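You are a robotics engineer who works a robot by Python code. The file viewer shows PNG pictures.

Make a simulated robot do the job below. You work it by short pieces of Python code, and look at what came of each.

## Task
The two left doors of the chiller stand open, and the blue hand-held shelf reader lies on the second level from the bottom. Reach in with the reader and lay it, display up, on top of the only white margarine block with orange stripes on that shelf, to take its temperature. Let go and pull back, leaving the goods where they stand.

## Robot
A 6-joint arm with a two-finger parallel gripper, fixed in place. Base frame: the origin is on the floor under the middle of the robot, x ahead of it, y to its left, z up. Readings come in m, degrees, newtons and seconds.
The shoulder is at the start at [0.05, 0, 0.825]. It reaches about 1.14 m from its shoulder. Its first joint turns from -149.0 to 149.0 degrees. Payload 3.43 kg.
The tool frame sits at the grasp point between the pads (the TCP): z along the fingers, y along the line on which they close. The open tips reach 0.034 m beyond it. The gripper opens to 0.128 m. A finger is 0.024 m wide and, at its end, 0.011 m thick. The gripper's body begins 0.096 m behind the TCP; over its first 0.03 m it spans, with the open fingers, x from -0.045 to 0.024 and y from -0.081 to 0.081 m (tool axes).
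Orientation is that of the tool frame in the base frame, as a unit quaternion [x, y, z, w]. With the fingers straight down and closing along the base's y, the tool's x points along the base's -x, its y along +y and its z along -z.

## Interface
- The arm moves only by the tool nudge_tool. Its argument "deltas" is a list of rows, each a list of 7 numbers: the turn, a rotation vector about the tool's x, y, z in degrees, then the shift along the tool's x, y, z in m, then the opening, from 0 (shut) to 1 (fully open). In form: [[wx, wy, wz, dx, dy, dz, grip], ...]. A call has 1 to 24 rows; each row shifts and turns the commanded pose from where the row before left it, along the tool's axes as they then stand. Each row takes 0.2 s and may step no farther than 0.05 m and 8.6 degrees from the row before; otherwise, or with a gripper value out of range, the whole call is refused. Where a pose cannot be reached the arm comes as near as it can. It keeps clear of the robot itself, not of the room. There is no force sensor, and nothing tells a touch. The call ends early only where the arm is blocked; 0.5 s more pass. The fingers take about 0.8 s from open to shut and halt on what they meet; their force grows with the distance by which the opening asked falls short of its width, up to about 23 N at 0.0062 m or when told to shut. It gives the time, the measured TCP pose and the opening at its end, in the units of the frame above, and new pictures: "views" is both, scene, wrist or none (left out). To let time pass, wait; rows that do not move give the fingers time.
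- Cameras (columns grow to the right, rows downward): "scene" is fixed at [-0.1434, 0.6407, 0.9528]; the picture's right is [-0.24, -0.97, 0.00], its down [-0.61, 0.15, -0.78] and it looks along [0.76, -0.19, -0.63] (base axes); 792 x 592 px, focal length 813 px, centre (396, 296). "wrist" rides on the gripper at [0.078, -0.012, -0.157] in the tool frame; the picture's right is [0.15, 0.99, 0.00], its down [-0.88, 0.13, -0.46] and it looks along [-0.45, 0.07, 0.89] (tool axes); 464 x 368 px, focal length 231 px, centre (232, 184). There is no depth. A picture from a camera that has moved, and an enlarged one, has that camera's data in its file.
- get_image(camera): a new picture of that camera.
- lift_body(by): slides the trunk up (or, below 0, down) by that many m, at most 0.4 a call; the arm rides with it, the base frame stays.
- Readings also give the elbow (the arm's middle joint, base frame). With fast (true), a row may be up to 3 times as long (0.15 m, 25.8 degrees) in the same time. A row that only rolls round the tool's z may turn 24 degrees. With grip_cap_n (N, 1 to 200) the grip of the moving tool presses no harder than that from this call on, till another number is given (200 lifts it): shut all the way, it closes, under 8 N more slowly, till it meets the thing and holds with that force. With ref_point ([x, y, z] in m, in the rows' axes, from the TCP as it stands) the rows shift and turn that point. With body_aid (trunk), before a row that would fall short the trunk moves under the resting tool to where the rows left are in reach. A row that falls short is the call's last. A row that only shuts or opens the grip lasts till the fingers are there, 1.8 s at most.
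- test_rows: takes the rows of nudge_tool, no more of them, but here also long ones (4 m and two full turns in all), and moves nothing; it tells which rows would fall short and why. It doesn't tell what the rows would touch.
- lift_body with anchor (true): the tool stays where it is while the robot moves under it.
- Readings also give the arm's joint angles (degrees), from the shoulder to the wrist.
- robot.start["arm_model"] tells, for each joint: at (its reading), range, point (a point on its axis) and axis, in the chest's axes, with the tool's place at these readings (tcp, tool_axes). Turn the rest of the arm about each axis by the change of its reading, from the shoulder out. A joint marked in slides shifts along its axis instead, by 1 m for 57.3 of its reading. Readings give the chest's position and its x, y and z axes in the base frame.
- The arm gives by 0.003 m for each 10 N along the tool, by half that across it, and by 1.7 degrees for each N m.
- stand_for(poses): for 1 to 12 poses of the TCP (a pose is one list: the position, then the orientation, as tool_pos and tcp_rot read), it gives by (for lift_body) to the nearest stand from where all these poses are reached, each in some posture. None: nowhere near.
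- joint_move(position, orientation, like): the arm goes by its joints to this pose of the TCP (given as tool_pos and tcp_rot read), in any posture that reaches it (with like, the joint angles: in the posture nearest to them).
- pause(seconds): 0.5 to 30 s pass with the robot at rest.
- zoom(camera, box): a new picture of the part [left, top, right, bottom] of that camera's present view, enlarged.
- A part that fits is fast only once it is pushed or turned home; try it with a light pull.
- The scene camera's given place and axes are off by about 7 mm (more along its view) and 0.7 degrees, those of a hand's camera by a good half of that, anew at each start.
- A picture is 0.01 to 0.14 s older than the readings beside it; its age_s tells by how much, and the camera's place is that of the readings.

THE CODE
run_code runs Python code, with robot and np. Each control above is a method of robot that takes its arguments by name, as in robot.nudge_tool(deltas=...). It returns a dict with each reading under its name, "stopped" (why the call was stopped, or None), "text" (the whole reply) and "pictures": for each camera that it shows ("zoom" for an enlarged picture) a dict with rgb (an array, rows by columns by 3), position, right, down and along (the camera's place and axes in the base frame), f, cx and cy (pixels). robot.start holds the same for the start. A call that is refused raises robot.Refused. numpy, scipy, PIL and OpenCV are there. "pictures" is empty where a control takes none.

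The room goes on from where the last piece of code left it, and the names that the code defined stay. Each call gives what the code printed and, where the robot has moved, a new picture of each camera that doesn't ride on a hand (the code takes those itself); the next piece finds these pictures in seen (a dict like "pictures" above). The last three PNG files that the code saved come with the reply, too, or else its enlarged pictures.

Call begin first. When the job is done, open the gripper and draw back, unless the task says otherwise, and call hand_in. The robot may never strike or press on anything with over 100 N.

Request:
begin()

```text
The code runs in /workdir/runs/start0.
time_s: 0.0
tool_pos: [0.3455, 0.4834, 0.5837]
tcp_rot: [0.0, 1.0, 0.0, 0.0]
finger_gap: 0.1283
joint angles: [-58.6, 90.5, 0.0, 2.6, 0.0, -90.5, 58.6]
elbow: [0.2925, 0.3977, 0.8288]
trunk travel left (down, up): [-0.3, 0.41]
chest position: [-0.0001, 0.0013, 0.8241]
chest axes: [[1.0, 0.0, 0.0002], [0.0, 1.0, -0.0001], [-0.0002, 0.0001, 1.0]]
at 0 s; pictures: scene
```

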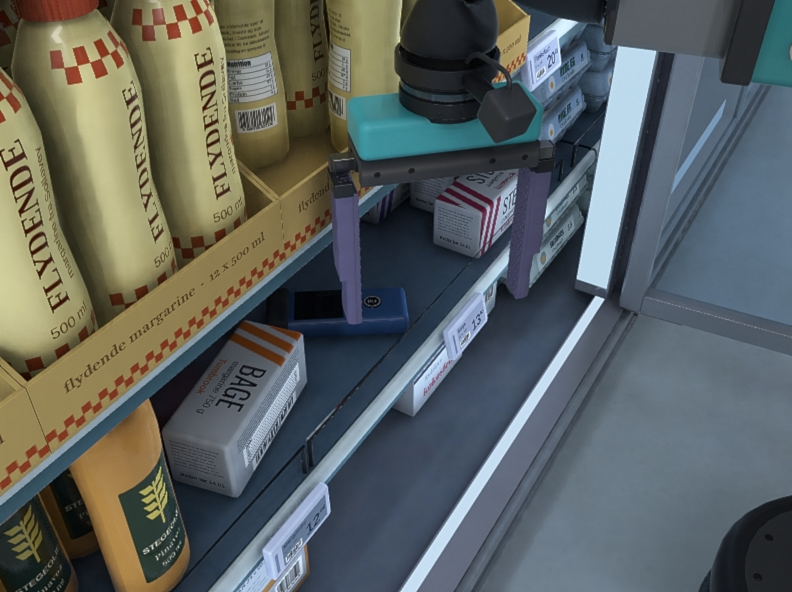

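```python
import json
from PIL import Image
s=robot.start
print({k:v for k,v in s.items() if k not in('pictures',)})
for k,p in s['pictures'].items(): print(k,{a:b for a,b in p.items() if a!='rgb'})
r=robot.get_image(camera='wrist')
print(r['text'])
p=r['pictures']['wrist']
print({a:b for a,b in p.items() if a!='rgb'})
Image.fromarray(p['rgb']).resize((928,736),Image.LANCZOS).save('w.png')
z=robot.zoom(camera='scene',box=[140,230,460,510])
Image.fromarray(z['pictures']['zoom']['rgb']).save('z.png')
print({a:b for a,b in z['pictures']['zoom'].items() if a!='rgb'})
```

```text
{'stopped': None, 'text': 'time_s: 0.0\ntool_pos: [0.3455, 0.4834, 0.5837]\ntcp_rot: [0.0, 1.0, 0.0, 0.0]\nfinger_gap: 0.1283\njoint angles: [-58.6, 90.5, 0.0, 2.6, 0.0, -90.5, 58.6]\nelbow: [0.2925, 0.3977, 0.8288]\ntrunk travel left (down, up): [-0.3, 0.41]\nchest position: [-0.0001, 0.0013, 0.8241]\nchest axes: [[1.0, 0.0, 0.0002], [0.0, 1.0, -0.0001], [-0.0002, 0.0001, 1.0]]', 'time_s': 0.0, 'tool_pos': [0.3455, 0.4834, 0.5837], 'tcp_rot': [0.0, 1.0, 0.0, 0.0], 'finger_gap': 0.1283, 'joint angles': [-58.6, 90.5, 0.0, 2.6, 0.0, -90.5, 58.6], 'elbow': [0.2925, 0.3977, 0.8288], 'trunk travel left (down, up)': [-0.3, 0.41], 'chest position': [-0.0001, 0.0013, 0.8241], 'chest axes': [[1.0, 0.0, 0.0002], [0.0, 1.0, -0.0001], [-0.0002, 0.0001, 1.0]], 'arm_model': {'at': [-58.59, 90.47, 0.0, 2.64, 0.0, -90.47, 58.59], 'range': [[-147.0, 147.0], [38.0, 138.0], [0.0, 0.0], [0.0, 22.0], [-164.0, 164.0], [-115.0, 115.0], [-172.0, 172.0]], 'point': [[0.0501, 0.0, -0.1299], [0.0501, 0.0, 0.0001], [0.2586, 0.3413, 0.0034], [0.293, 0.3978, 0.0039], [0.293, 0.3978, 0.0039], [0.3451, 0.4831, 0.0047], [0.3451, 0.4831, -0.0603]], 'axis': [[-0.0002, 0.0001, -1.0], [0.8535, -0.5211, -0.0002], [0.0, 0.0, 0.0], [0.5211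, 0.8535, 0.0081], [0.5211, 0.8535, 0.0081], [0.8535, -0.5211, -0.0001], [-0.0001, 0.0, -1.0]], 'slides': [False, False, False, True, False, False, False], 'tcp': [0.3451, 0.4831, -0.2413], 'tool_axes': [[-1.0, -0.0001, 0.0001], [-0.0001, 1.0, 0.0], [-0.0001, 0.0, -1.0]]}}
scene {'position': array([-0.1434,  0.6407,  0.9528]), 'right': array([-0.2397, -0.9709,  0.    ]), 'down': array([-0.6091,  0.1504, -0.7787]), 'along': array([ 0.756 , -0.1866, -0.6274]), 'f': 813.3, 'cx': 396.0, 'cy': 296.0, 'age_s': 0.047}
wrist {'position': array([0.2678, 0.4723, 0.74  ]), 'right': array([-1.475e-01,  9.890e-01, -5.000e-04]), 'down': array([0.8804, 0.1316, 0.4557]), 'along': array([ 0.4508,  0.0667, -0.8902]), 'f': 230.7, 'cx': 232.0, 'cy': 184.0, 'age_s': 0.051}
taken
{'position': array([0.2678, 0.4723, 0.74  ]), 'right': array([-1.475e-01,  9.890e-01, -5.000e-04]), 'down': array([0.8804, 0.1316, 0.4557]), 'along': array([ 0.4508,  0.0667, -0.8902]), 'f': 230.7, 'cx': 232.0, 'cy': 184.0, 'age_s': 0.051}
{'position': array([-0.1434,  0.6407,  0.9528]), 'right': array([-0.2397, -0.9709,  0.    ]), 'down': array([-0.6091,  0.1504, -0.7787]), 'along': array([ 0.756 , -0.1866, -0.6274]), 'f': 1719.4, 'cx': 599.0, 'cy': 139.5, 'age_s': 0.047}
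at 0 s; pictures: w.png, z.png
```

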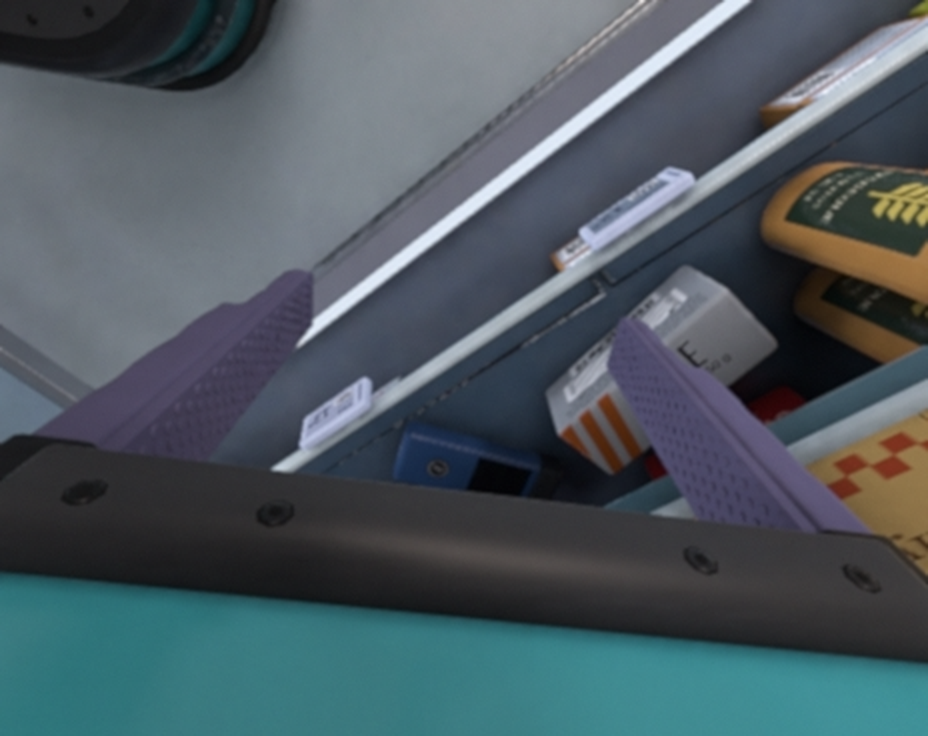

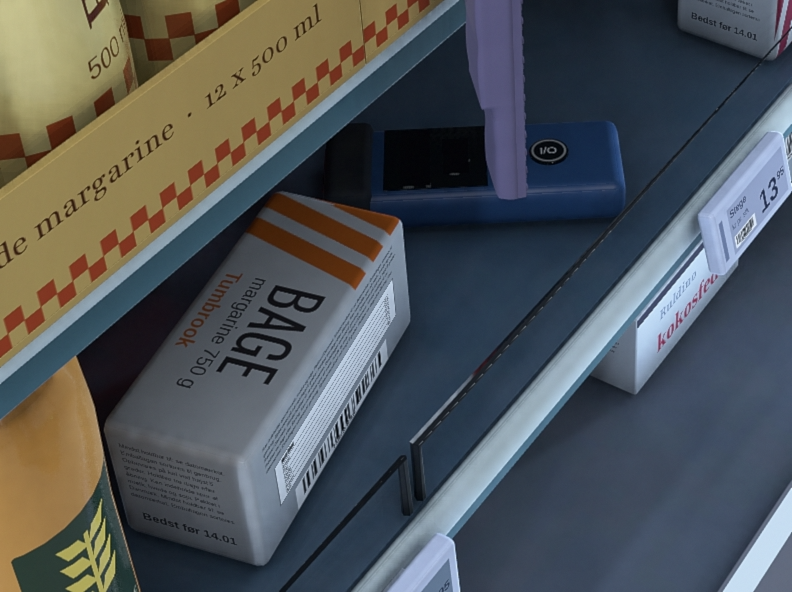

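```python
from scipy.spatial.transform import Rotation as R
def ray(p,u,v):
    d=p['along']+p['right']*(u-p['cx'])/p['f']+p['down']*(v-p['cy'])/p['f']
    return np.array(p['position']),d/np.linalg.norm(d)
def tri(*obs):
    A=np.zeros((3,3));b=np.zeros(3);rs=[]
    for p,u,v in obs:
        o,d=ray(p,u,v);M=np.eye(3)-np.outer(d,d);A+=M;b+=M@o;rs.append((o,M))
    x=np.linalg.solve(A,b)
    return x,[round(float(np.linalg.norm(M@(x-o))),4) for o,M in rs]
def onz(p,u,v,z):
    o,d=ray(p,u,v);return o+d*(z-o[2])/d[2]
def proj(p,x):
    d=np.array(x)-p['position'];w=d@p['along']
    return np.array([p['cx']+p['f']*(d@p['right'])/w,p['cy']+p['f']*(d@p['down'])/w])
def zoom(cam,box,fn):
    q=robot.zoom(camera=cam,box=box)['pictures']['zoom'];Image.fromarray(q['rgb']).save(fn);return q
np.set_printoptions(precision=4,suppress=True)
S0=s['pictures']['scene'];W0=p;Z0=z['pictures']['zoom']
WZ=zoom('wrist',[180,110,410,270],'wz.png');print(WZ['rgb'].shape)
Image.fromarray(WZ['rgb']).resize((WZ['rgb'].shape[1]*2,WZ['rgb'].shape[0]*2),Image.LANCZOS).save('wz.png')
SZ=zoom('scene',[250,250,430,385],'sz.png')
SZ2=zoom('scene',[340,100,660,340],'sz2.png')
```

```text
(368, 464, 3)
at 0 s; pictures: wz.png, sz.png, sz2.png
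```

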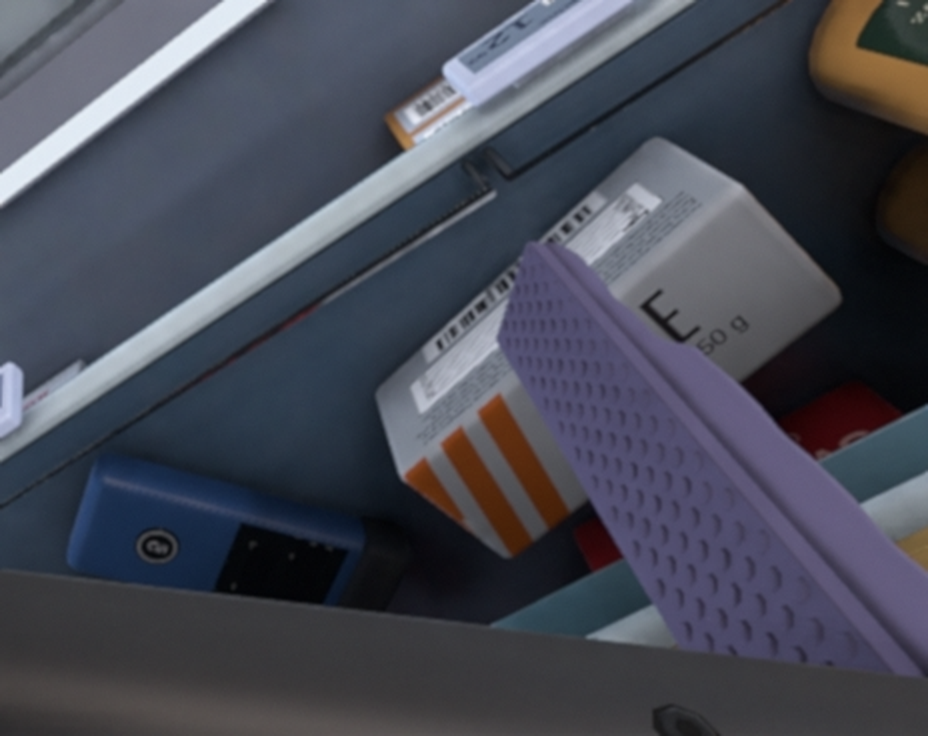

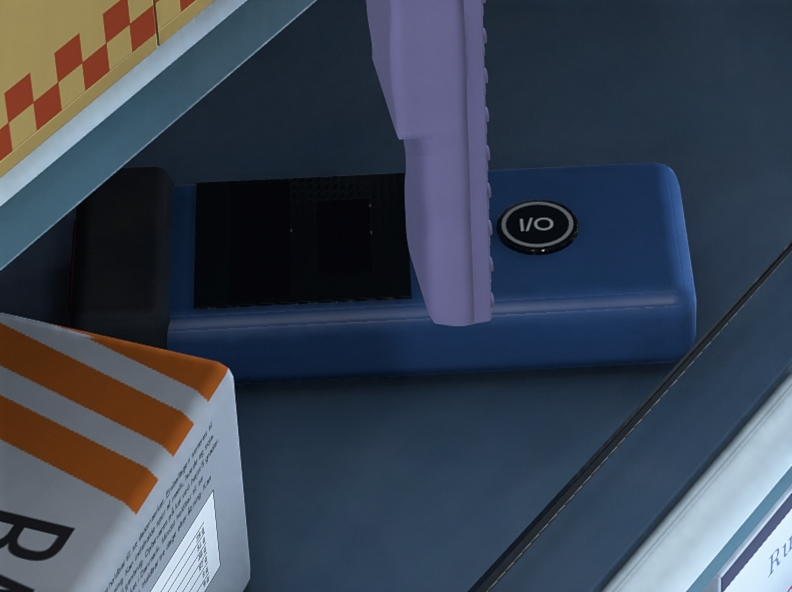

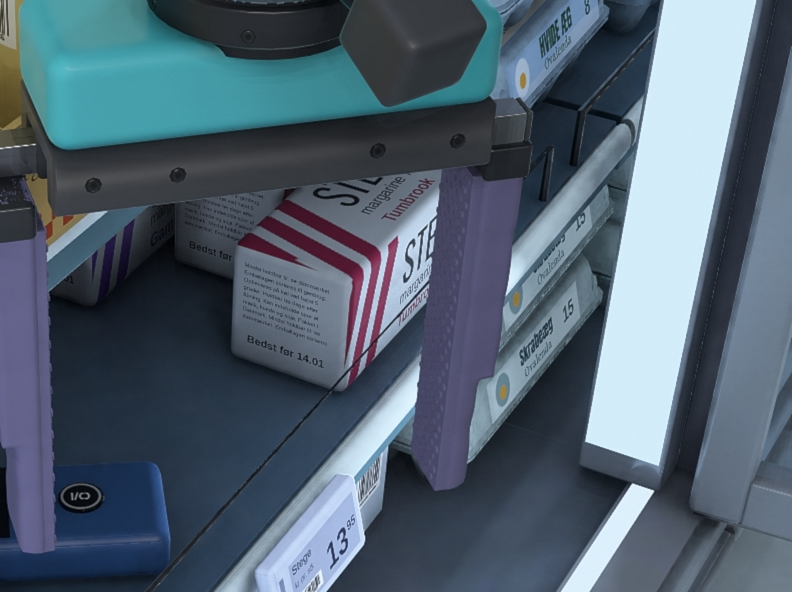

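```python
def W(u,v): return (WZ,u/2,v/2)
pts={
'button':[(SZ,537,225),W(157,546)],
'blk top far front':[(Z0,400,219),W(404,476)],
'blk top far back':[(Z0,277,191),W(511,557)],
'blk top near front':[(Z0,246,458),W(742,184)],
'blk top near back':[(Z0,104,423),W(842,297)],
'blk bot near front':[(Z0,263,567),W(657,137)],
'blk bot far front':[(Z0,411,322),W(376,394)],
'stripe corner':[(Z0,356,289),W(499,394)],
'rail top a':[(Z0,414,442),W(493,193)],
'rail top b':[(Z0,403,457),W(507,175)],
'rail bot a':[(Z0,420,499),W(468,163)],
'rail bot b':[(Z0,408,514),W(487,150)],
'display corner':[(SZ,411,298),W(241,523)],
'display corner2':[(SZ,194,307),W(349,549)],
'reader corner':[(SZ,690,360),W(103,455)],
}
for k,o in pts.items(): print(k,*tri(*o))
```

```text
button [0.5931 0.4902 0.3415] [0.0025, 0.0025]
blk top far front [0.4849 0.5873 0.4055] [0.004, 0.004]
blk top far back [0.5157 0.6428 0.4106] [0.0051, 0.0051]
blk top near front [0.3369 0.6706 0.4206] [0.0028, 0.0028]
blk top near back [0.3729 0.7262 0.4185] [0.0035, 0.0035]
blk bot near front [0.339  0.6725 0.3478] [0.0027, 0.0027]
blk bot far front [0.4863 0.5868 0.3335] [0.0037, 0.0037]
stripe corner [0.4374 0.6146 0.4092] [0.0039, 0.0039]
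rail top a [0.3652 0.6003 0.3785] [0.002, 0.002]
rail top b [0.3583 0.6054 0.3769] [0.0009, 0.0009]
rail bot a [0.3645 0.5999 0.3402] [0.0015, 0.0015]
rail bot b [0.3577 0.6065 0.3399] [0.0015, 0.0015]
display corner [0.5651 0.5309 0.3479] [0.0035, 0.0035]
display corner2 [0.5657 0.5875 0.3568] [0.0041, 0.0041]
reader corner [0.5595 0.4552 0.3129] [0.0016, 0.0016]
at 0 s; pictures: none, as the robot has not moved
```

```python
def plane(p,a,b):
    o,d1=ray(p,*a);_,d2=ray(p,*b);n=np.cross(d1,d2);n/=np.linalg.norm(n);return n,n@o
def line2(p,a,b,q,c,d):
    n,k=plane(q,c,d);out=[]
    for uv in (a,b):
        o,dd=ray(p,*uv);out.append(o+dd*(k-n@o)/(n@dd))
    return out
# upper shelf bottom edge
print('upper bottom',line2(Z0,(0,420),(465,28),WZ,(493/2,625/2),(928/2,404/2)))
print('rail',line2(Z0,(414,442),(780,40),WZ,(493/2,193/2),(0,506/2)))
for zz in (0.33,0.34,0.35):
    print(zz,[onz(S0,u,v,zz) for u,v in [(215,590),(400,385),(590,158)]])
for zz in (0.37,0.38):
    print(zz,[onz(S0,u,v,zz) for u,v in [(192,572),(308,440),(470,262)]])
for zz in (0.55,0.6,0.65):
    print(zz,[onz(S0,u,v,zz) for u,v in [(0,520),(330,243)]])
A=zoom('scene',[0,300,390,592],'a.png')
B=zoom('scene',[300,0,792,368],'b.png')
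```

```text
upper bottom [array([0.1412, 0.7085, 0.6627]), array([0.2394, 0.584 , 0.6816])]
rail [array([0.3931, 0.5964, 0.3449]), array([0.6419, 0.3357, 0.3558])]
0.33 [array([0.2603, 0.6982, 0.33  ]), array([0.458 , 0.4878, 0.33  ]), array([0.8653, 0.0827, 0.33  ])]
0.34 [array([0.2538, 0.6972, 0.34  ]), array([0.4484, 0.4903, 0.34  ]), array([0.8491, 0.0917, 0.34  ])]
0.35 [array([0.2473, 0.6963, 0.35  ]), array([0.4387, 0.4927, 0.35  ]), array([0.8329, 0.1007, 0.35  ])]
0.37 [array([0.2549, 0.7113, 0.37  ]), array([0.37  , 0.5989, 0.37  ]), array([0.6009, 0.3652, 0.37  ])]
0.38 [array([0.2481, 0.7101, 0.38  ]), array([0.3612, 0.5996, 0.38  ]), array([0.5881, 0.3699, 0.38  ])]
0.55 [array([0.1939, 0.7974, 0.55  ]), array([0.426 , 0.5585, 0.55  ])]
0.6 [array([0.152, 0.778, 0.6  ]), array([0.3553, 0.5687, 0.6   ])]
0.65 [array([0.1102, 0.7585, 0.65  ]), array([0.2846, 0.5789, 0.65  ])]
at 0 s; pictures: a.png, b.png
```

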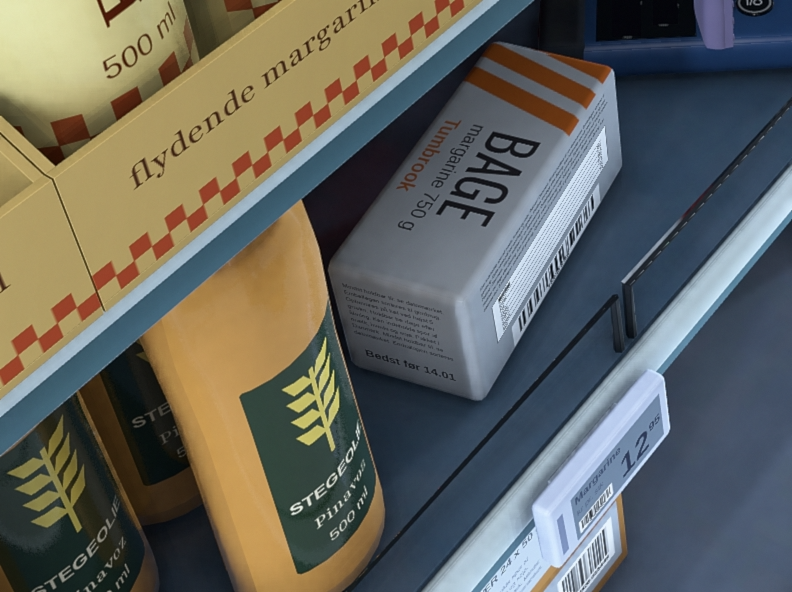

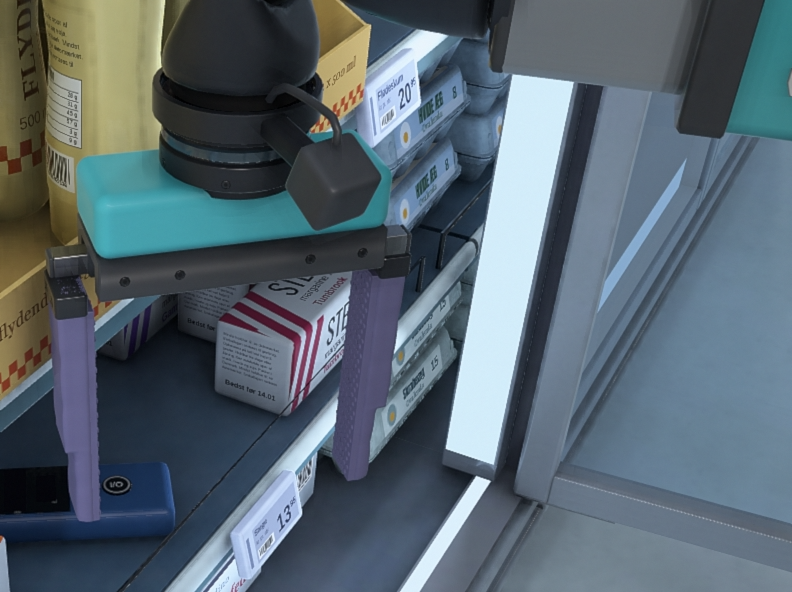

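```python
c45=np.sqrt(.5)
def B(n,t,z): return np.array([c45*(n-t),c45*(n+t),z])
def NT(x): return np.array([c45*(x[0]+x[1]),c45*(x[1]-x[0]),x[2]])
def ori(h,tilt,flip=False):
    h=np.radians(h);tl=np.radians(tilt)
    zz=np.array([np.sin(tl)*np.cos(h),np.sin(tl)*np.sin(h),-np.cos(tl)]);y=np.array([-np.sin(h),np.cos(h),0])
    if flip:y=-y
    return R.from_matrix(np.column_stack([np.cross(y,zz),y,zz]))
st={'p':np.array(s['tool_pos']),'R':R.from_quat(s['tcp_rot']),'g':1.0,'last':s}
def upd(r):
    st['last']=r;st['p']=np.array(r['tool_pos']);st['R']=R.from_quat(r['tcp_rot'])
def rows_to(way,step=0.02,astep=5,g=None,p0=None,R0=None):
    p0=st['p'] if p0 is None else p0;R0=st['R'] if R0 is None else R0
    g=st['g'] if g is None else g;rows=[]
    for p1,R1 in way:
        rv=(R0.inv()*R1).as_rotvec()
        N=max(1,int(np.ceil(np.linalg.norm(p1-p0)/step)),int(np.ceil(np.degrees(np.linalg.norm(rv))/astep)))
        for i in range(N):
            Ri=R0*R.from_rotvec(rv*i/N)
            rows.append([float(a) for a in list(np.degrees(rv/N))+list(Ri.inv().apply((p1-p0)/N))+[g]])
        p0,R0=p1,R1
    return rows
def show(r):
    print('stop',r['stopped'],'pos',r['tool_pos'],'ntz',NT(r['tool_pos']),'gap',r['finger_gap'],'J',r['joint angles'],'chest z',r['chest position'][2],'t',r['time_s'])
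def go(way,step=0.02,astep=5,g=None,**kw):
    rows=rows_to(way,step,astep,g)
    if g is not None: st['g']=g
    for i in range(0,len(rows),24):
        r=robot.nudge_tool(deltas=rows[i:i+24],**kw);upd(r)
        if r['stopped']: print(r['text']);break
    show(r);print('err',st['p']-way[-1][0],np.degrees((st['R'].inv()*way[-1][1]).magnitude()))
    return r
def test(way): print(robot.test_rows(deltas=rows_to(way,0.05,8)[:24])['text'])
def wpic(fn=None):
    q=robot.get_image(camera='wrist')['pictures']['wrist']
    q['tp']=st['p'].copy();q['tR']=st['R']
    if fn: Image.fromarray(q['rgb']).resize((928,736),Image.LANCZOS).save(fn)
    return q
W0['tp']=st['p'].copy();W0['tR']=st['R']
go([(B(0.555,0.09,0.584),st['R'])])
r=robot.lift_body(by=0.2,anchor=True);upd(r);show(r)
way=[(B(0.55,0.06,0.56),ori(45,10)),(B(0.57,0.05,0.47),ori(45,28))]
test(way)
```

```text
stop None pos [0.3295, 0.4538, 0.584] ntz [0.5539 0.0879 0.584 ] gap 0.1283 J [-58.4, 90.6, 0.0, 0.7, 0.0, -90.5, 58.4] chest z 0.8242 t 0.9
err [ 0.0007 -0.0023  0.    ] 0.16205682887045084
stop None pos [0.3297, 0.4535, 0.5828] ntz [0.5538 0.0875 0.5828] gap 0.1283 J [-58.4, 70.0, 0.0, 2.7, 0.0, -70.0, 58.4] chest z 1.0226 t 4.3
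every row is in reach
at 4 s; pictures: scene
```

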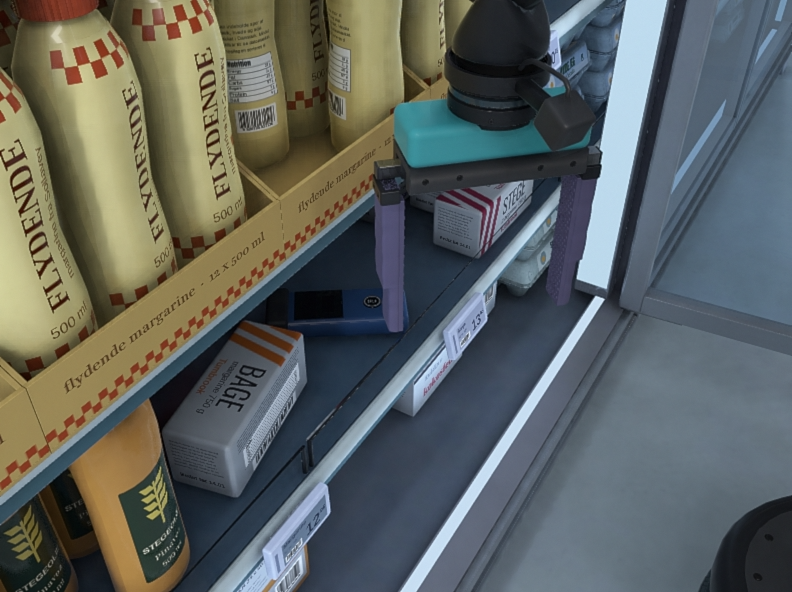

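```python
go(way[:1]);V1=wpic('v1.png')
go(way[1:]);V2=wpic('v2.png')
```

```text
stop None pos [0.3461, 0.431, 0.5601] ntz [0.5495 0.06   0.5601] gap 0.1283 J [-56.4, 65.4, 0.0, 0.5, -2.4, -55.6, 12.3] chest z 1.0225 t 6.7
err [-0.0004 -0.0003  0.0001] 0.46401530453096124
stop None pos [0.3672, 0.4387, 0.4686] ntz [0.5699 0.0506 0.4686] gap 0.1283 J [-56.6, 51.9, 0.0, 1.4, -13.1, -24.9, 22.6] chest z 1.0225 t 8.2
err [-0.0005  0.0003 -0.0014] 0.5535010918629971
at 8 s; pictures: scene, v1.png, v2.png
```

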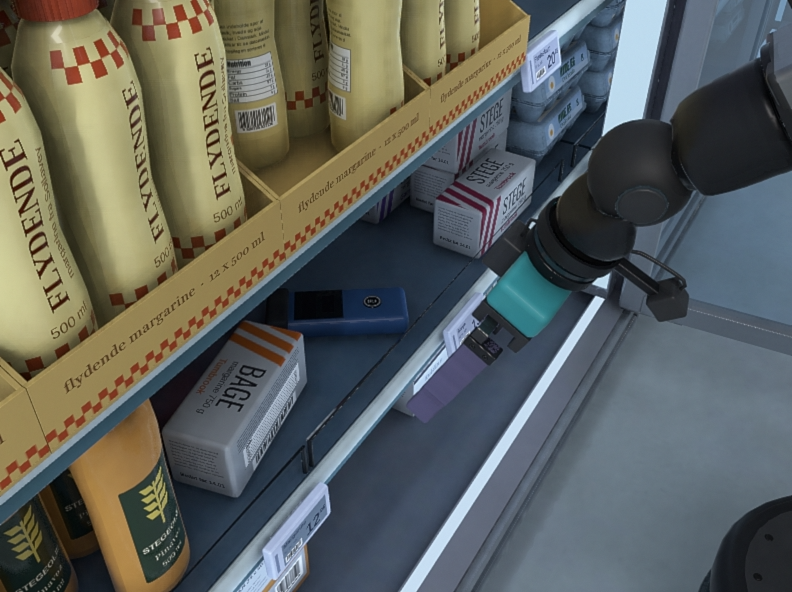

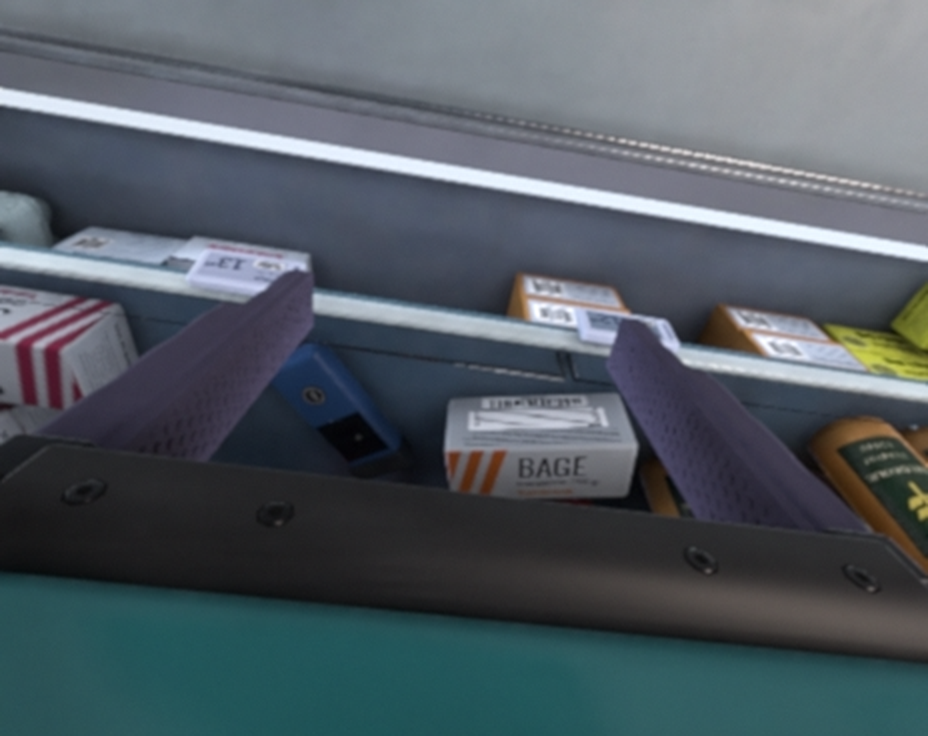

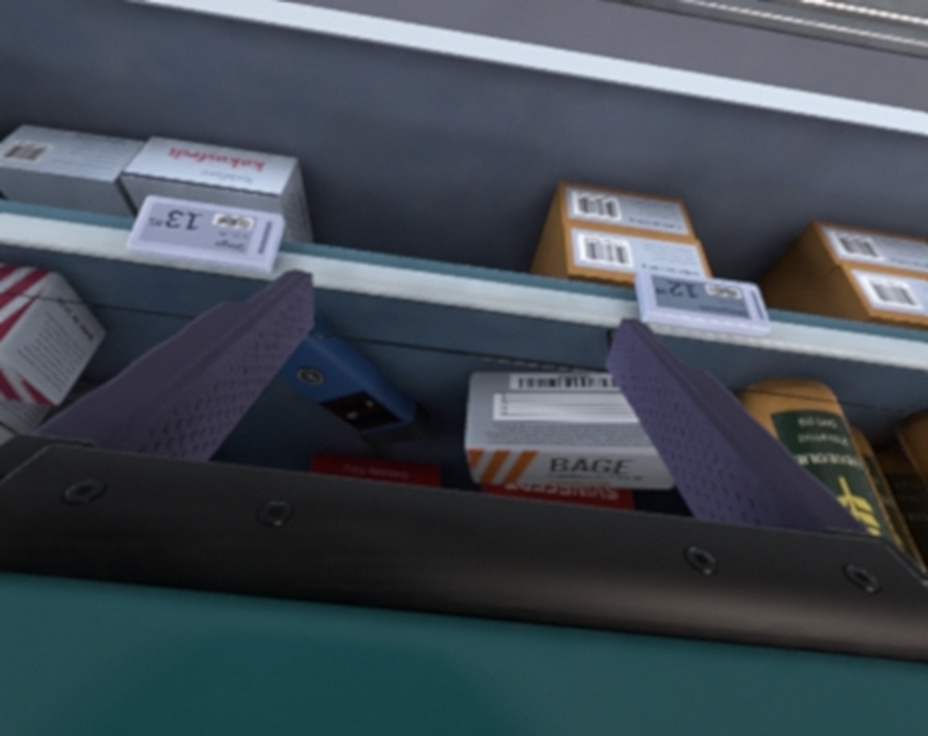

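```python
def hires(cam,k,cols,rws,fn=None):
    w,h=(464,368) if cam=='wrist' else (792,592)
    bw,bh=w//k,h//k;T=[];q0=None
    for j in rws:
        row=[]
        for i in cols:
            q=robot.zoom(camera=cam,box=[i*bw,j*bh,(i+1)*bw,(j+1)*bh])['pictures']['zoom']
            if q0 is None:q0=dict(q)
            row.append(q['rgb'])
        T.append(np.hstack(row))
    q0['rgb']=np.vstack(T);q0['tp']=st['p'].copy();q0['tR']=st['R'];q0['cam']=cam
    if fn: Image.fromarray(brt(q0['rgb'])).save(fn)
    return q0
def brt(a,g=0.7): return (255*(a/255.)**g).astype(np.uint8)
H2=hires('wrist',4,range(4),[1,2],'h2.png');print({a:b for a,b in H2.items() if a!='rgb'})
way=[(B(0.60,-0.06,0.47),ori(45,30))]
test(way);go(way)
H3=hires('wrist',4,range(4),[1,2],'h3.png')
way=[(B(0.60,0.17,0.49),ori(45,32))]
test(way);go(way)
H4=hires('wrist',4,range(4),[1,2],'h4.png')
```

```text
{'position': array([0.2766, 0.3301, 0.5694]), 'right': array([-0.7864,  0.6142, -0.0657]), 'down': array([0.3116, 0.4863, 0.8163]), 'along': array([ 0.5333,  0.6214, -0.5738]), 'f': 922.9, 'cx': 928.0, 'cy': 368.0, 'age_s': 0.037, 'tp': array([0.3672, 0.4387, 0.4686]), 'tR': Rotation.from_matrix(array([[-0.6303, -0.7012,  0.3333],
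                            [-0.617 ,  0.713 ,  0.3332],
                            [-0.4713,  0.0044, -0.882 ]])), 'cam': 'wrist'}
every row is in reach
stop None pos [0.4667, 0.3821, 0.4741] ntz [ 0.6002 -0.0598  0.4741] gap 0.1283 J [-41.9, 53.0, 0.0, 2.1, 3.2, -23.4, -5.7] chest z 1.0225 t 9.8
err [0.     0.0003 0.0041] 0.45694807075156313
every row is in reach
stop None pos [0.3028, 0.5461, 0.4898] ntz [0.6003 0.172  0.4898] gap 0.1283 J [-70.4, 56.1, 0.0, 3.5, -27.4, -29.5, 46.3] chest z 1.0225 t 12.6
err [-0.0013  0.0016 -0.0002] 0.11848532782843214
at 13 s; pictures: scene, h2.png, h3.png, h4.png
```

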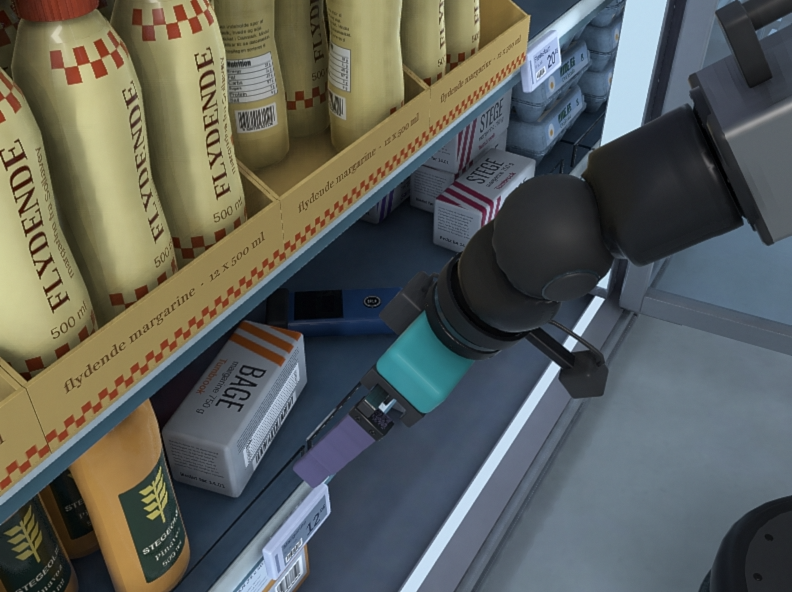

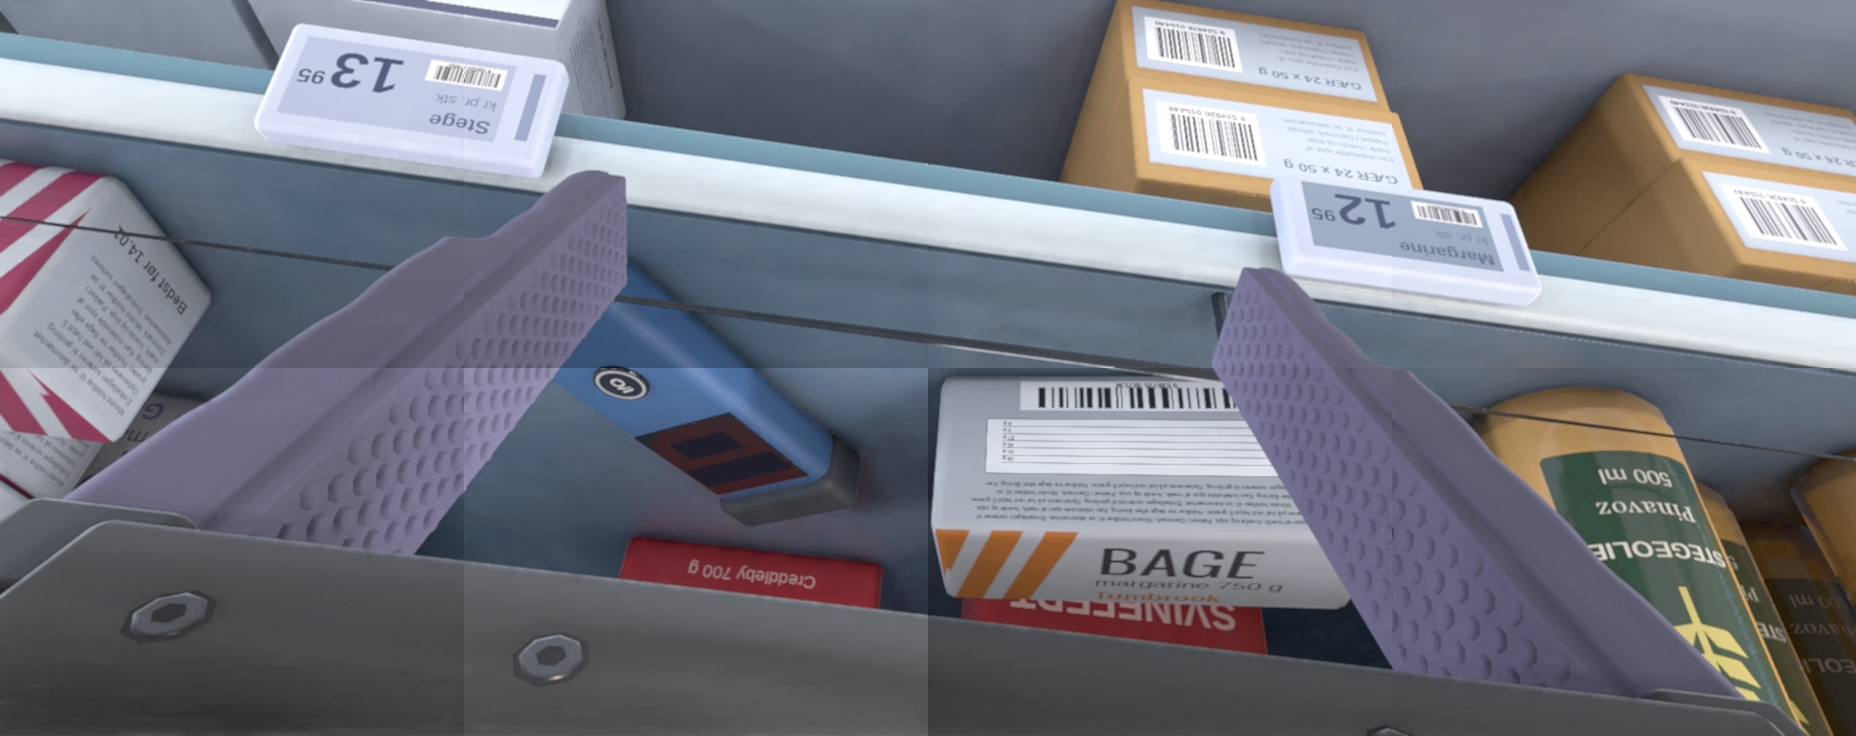

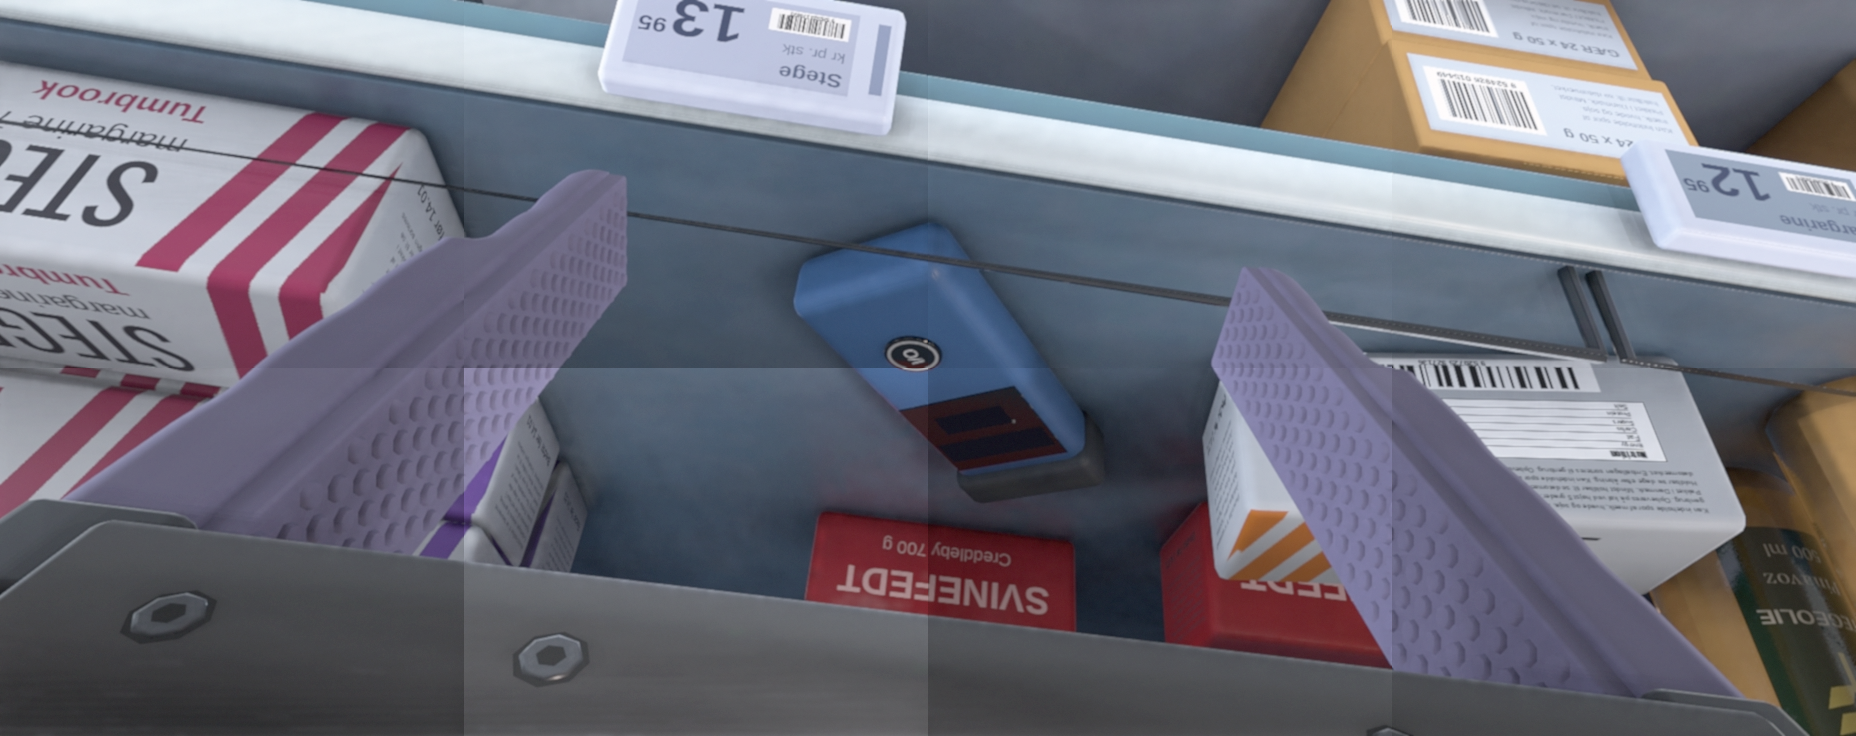

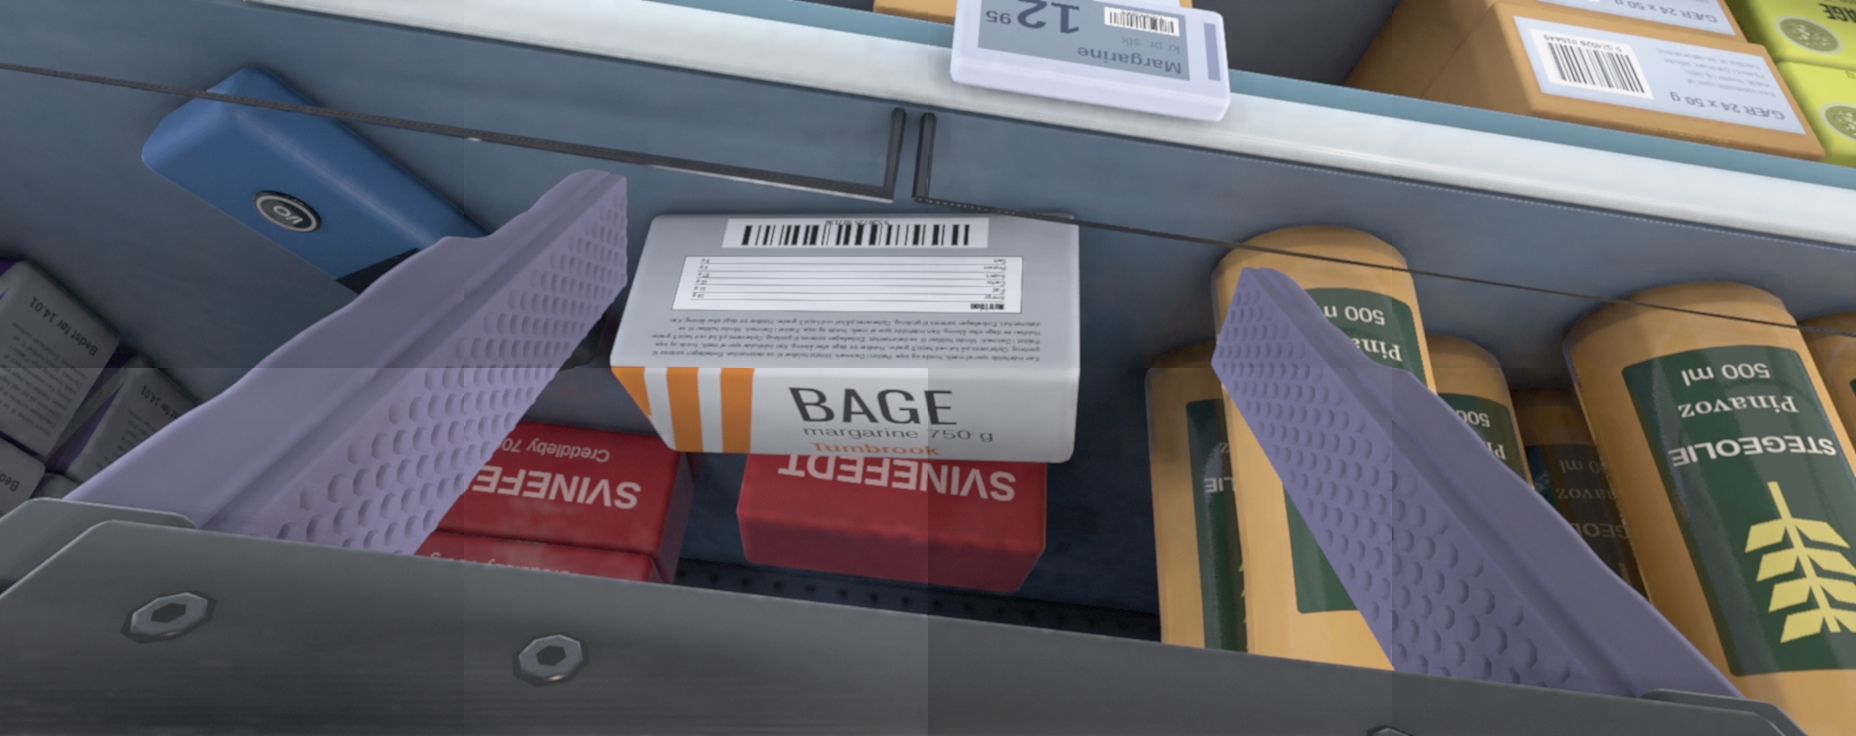

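```python
from scipy.optimize import least_squares
for q in (S0,Z0,SZ,SZ2,A): q['cam']='scene'
WZ['cam']='wrist';WZ['tp']=W0['tp'];WZ['tR']=W0['tR'];W0['cam']='wrist'
for q in (V1,V2):q['cam']='wrist'
obs={
'button':[(SZ,537,225),W(157,546),(H2,621,383),(H3,913,354),(H4,288,211)],
'dispNL':[(SZ,411,298),W(241,523),(H2,727,413),(H3,1014,386)],
'dispNR':[(H2,634,437),(H3,899,409),(H4,336,279)],
'dispFL':[(SZ,194,307),W(349,549),(H2,805,473),(H3,1068,452)],
'dispFR':[(SZ,196,183),(H2,724,494),(H3,960,473)],
'stripe':[(Z0,356,289),W(499,394),(H2,1077,532),(H4,754,368)],
'railTa':[(Z0,414,442),W(493,193),(H3,1604,360),(H4,890,200)],
'railTb':[(Z0,403,457),(H3,1626,364),(H4,918,201)],
'railBa':[(Z0,420,499),(H3,1567,268),(H4,899,110)],
'labTF':[(Z0,392,280),W(419,413),(H2,985,473),(H4,672,312)],
'labBF':[(Z0,395,317),W(410,386),(H2,987,419),(H4,686,256)],
'labTN':[(Z0,274,466),W(661,200),(H3,1666,462),(H4,1024,314)],
'labBN':[(Z0,280,503),W(637,184),(H3,1646,403),(H4,1022,256)],
'yeast':[(H2,1142,88),(H3,1407,52)],
'yeast2':[(H2,1703,171),(H4,1514,15)],
'tag12':[(H2,1514,214),(H4,1204,27)],
'tag13':[(H2,534,74),(H3,878,25)],
}
cal=np.zeros(12)
def cor(q,c=None):
    c=cal if c is None else c
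    o=dict(q)
    if q['cam']=='scene': dp=c[:3];dR=R.from_rotvec(c[3:6])
    else: dp=q['tR'].apply(c[6:9]);dR=R.from_rotvec(q['tR'].apply(c[9:12]))
    o['position']=q['position']+dp
    for k in('right','down','along'):o[k]=dR.apply(q[k])
    return o
def BA(verbose=True):
    global cal,P
    keys=list(obs);x0=np.concatenate([np.zeros(12)]+[tri(*obs[k])[0] for k in keys])
    sig=np.array([.005]*3+[np.radians(.5)]*3+[.003]*3+[np.radians(.3)]*3)
    def f(x):
        c=x[:12];res=list(c/sig);cache={}
        for i,k in enumerate(keys):
            X=x[12+3*i:15+3*i]
            for q,u,v in obs[k]:
                if id(q) not in cache: cache[id(q)]=cor(q,c)
                res+=list((proj(cache[id(q)],X)-[u,v])/q['f']/(0.001 if q['cam']=='scene' else 0.0025))
        return np.array(res)
    so=least_squares(f,x0,loss='soft_l1');cal=so.x[:12]
    P={k:so.x[12+3*i:15+3*i] for i,k in enumerate(keys)}
    if verbose:
        print('cal',cal[:3],np.degrees(cal[3:6]),cal[6:9],np.degrees(cal[9:]))
        for k in keys: print(k,P[k],NT(P[k]),[round(float(np.linalg.norm(proj(cor(q),P[k])-[u,v])),1) for q,u,v in obs[k]])
BA()
def T(*o):
    x,e=tri(*[(cor(q),u,v) for q,u,v in o]);return x,NT(x),e
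```

```text
cal [-0.0042  0.0001  0.0068] [-0.6859 -0.8457  0.1238] [-0.0065 -0.0024  0.0023] [ 0.2697 -0.2978 -0.3383]
button [0.5716 0.4879 0.3796] [ 0.7492 -0.0592  0.3796] [2.0, 0.1, 3.7, 2.7, 0.5]
dispNL [0.5512 0.5257 0.3792] [ 0.7615 -0.018   0.3792] [1.6, 0.5, 4.8, 2.3]
dispNR [0.6018 0.5174 0.3793] [ 0.7914 -0.0597  0.3793] [3.5, 1.4, 1.0]
dispFL [0.559  0.5804 0.3797] [0.8056 0.0151 0.3797] [0.5, 0.5, 6.9, 2.7]
dispFR [0.6095 0.5729 0.3804] [ 0.836  -0.0259  0.3804] [0.7, 3.4, 3.6]
stripe [0.4397 0.6077 0.4227] [0.7406 0.1188 0.4227] [1.7, 0.7, 2.2, 2.4]
railTa [0.3695 0.593  0.3912] [0.6806 0.1581 0.3912] [0.5, 0.7, 2.0, 0.1]
railTb [0.3635 0.5991 0.39  ] [0.6807 0.1666 0.39  ] [0.6, 1.4, 0.8]
railBa [0.3697 0.5921 0.3528] [0.6801 0.1573 0.3528] [1.0, 0.6, 1.3]
labTF [0.4675 0.5879 0.3996] [0.7463 0.0852 0.3996] [1.0, 1.2, 3.3, 5.0]
labBF [0.468  0.5882 0.3747] [0.7469 0.085  0.3747] [1.2, 1.0, 2.8, 2.1]
labTN [0.3605 0.6537 0.4012] [0.7171 0.2073 0.4012] [0.7, 1.2, 1.3, 4.8]
labBN [0.3603 0.6535 0.3774] [0.7169 0.2073 0.3774] [1.1, 1.2, 1.4, 2.1]
yeast [0.396  0.5986 0.2115] [0.7033 0.1433 0.2115] [1.4, 1.3]
yeast2 [0.1947 0.813  0.1951] [0.7125 0.4372 0.1951] [0.9, 0.8]
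tag12 [0.2794 0.6331 0.3296] [0.6452 0.2501 0.3296] [5.7, 3.4]
tag13 [0.5173 0.3955 0.33  ] [ 0.6455 -0.0861  0.33  ] [2.2, 2.0]
at 13 s; pictures: none, as the robot has not moved
```

```python
way=[(B(0.58,0.22,0.53),ori(45,50))]
test(way);go(way)
H5=hires('wrist',4,range(4),[1,2],'h5.png')
SU=zoom('scene',[440,0,600,120],'su.png');SU['cam']='scene'
```

```text
every row is in reach
stop None pos [0.2553, 0.5636, 0.5279] ntz [0.579  0.218  0.5279] gap 0.1283 J [-80.6, 52.4, 0.0, 1.8, -74.0, -27.8, 96.8] chest z 1.0225 t 13.8
err [ 0.0007 -0.0021 -0.0021] 0.2140964433710715
at 14 s; pictures: scene, h5.png, su.png
```

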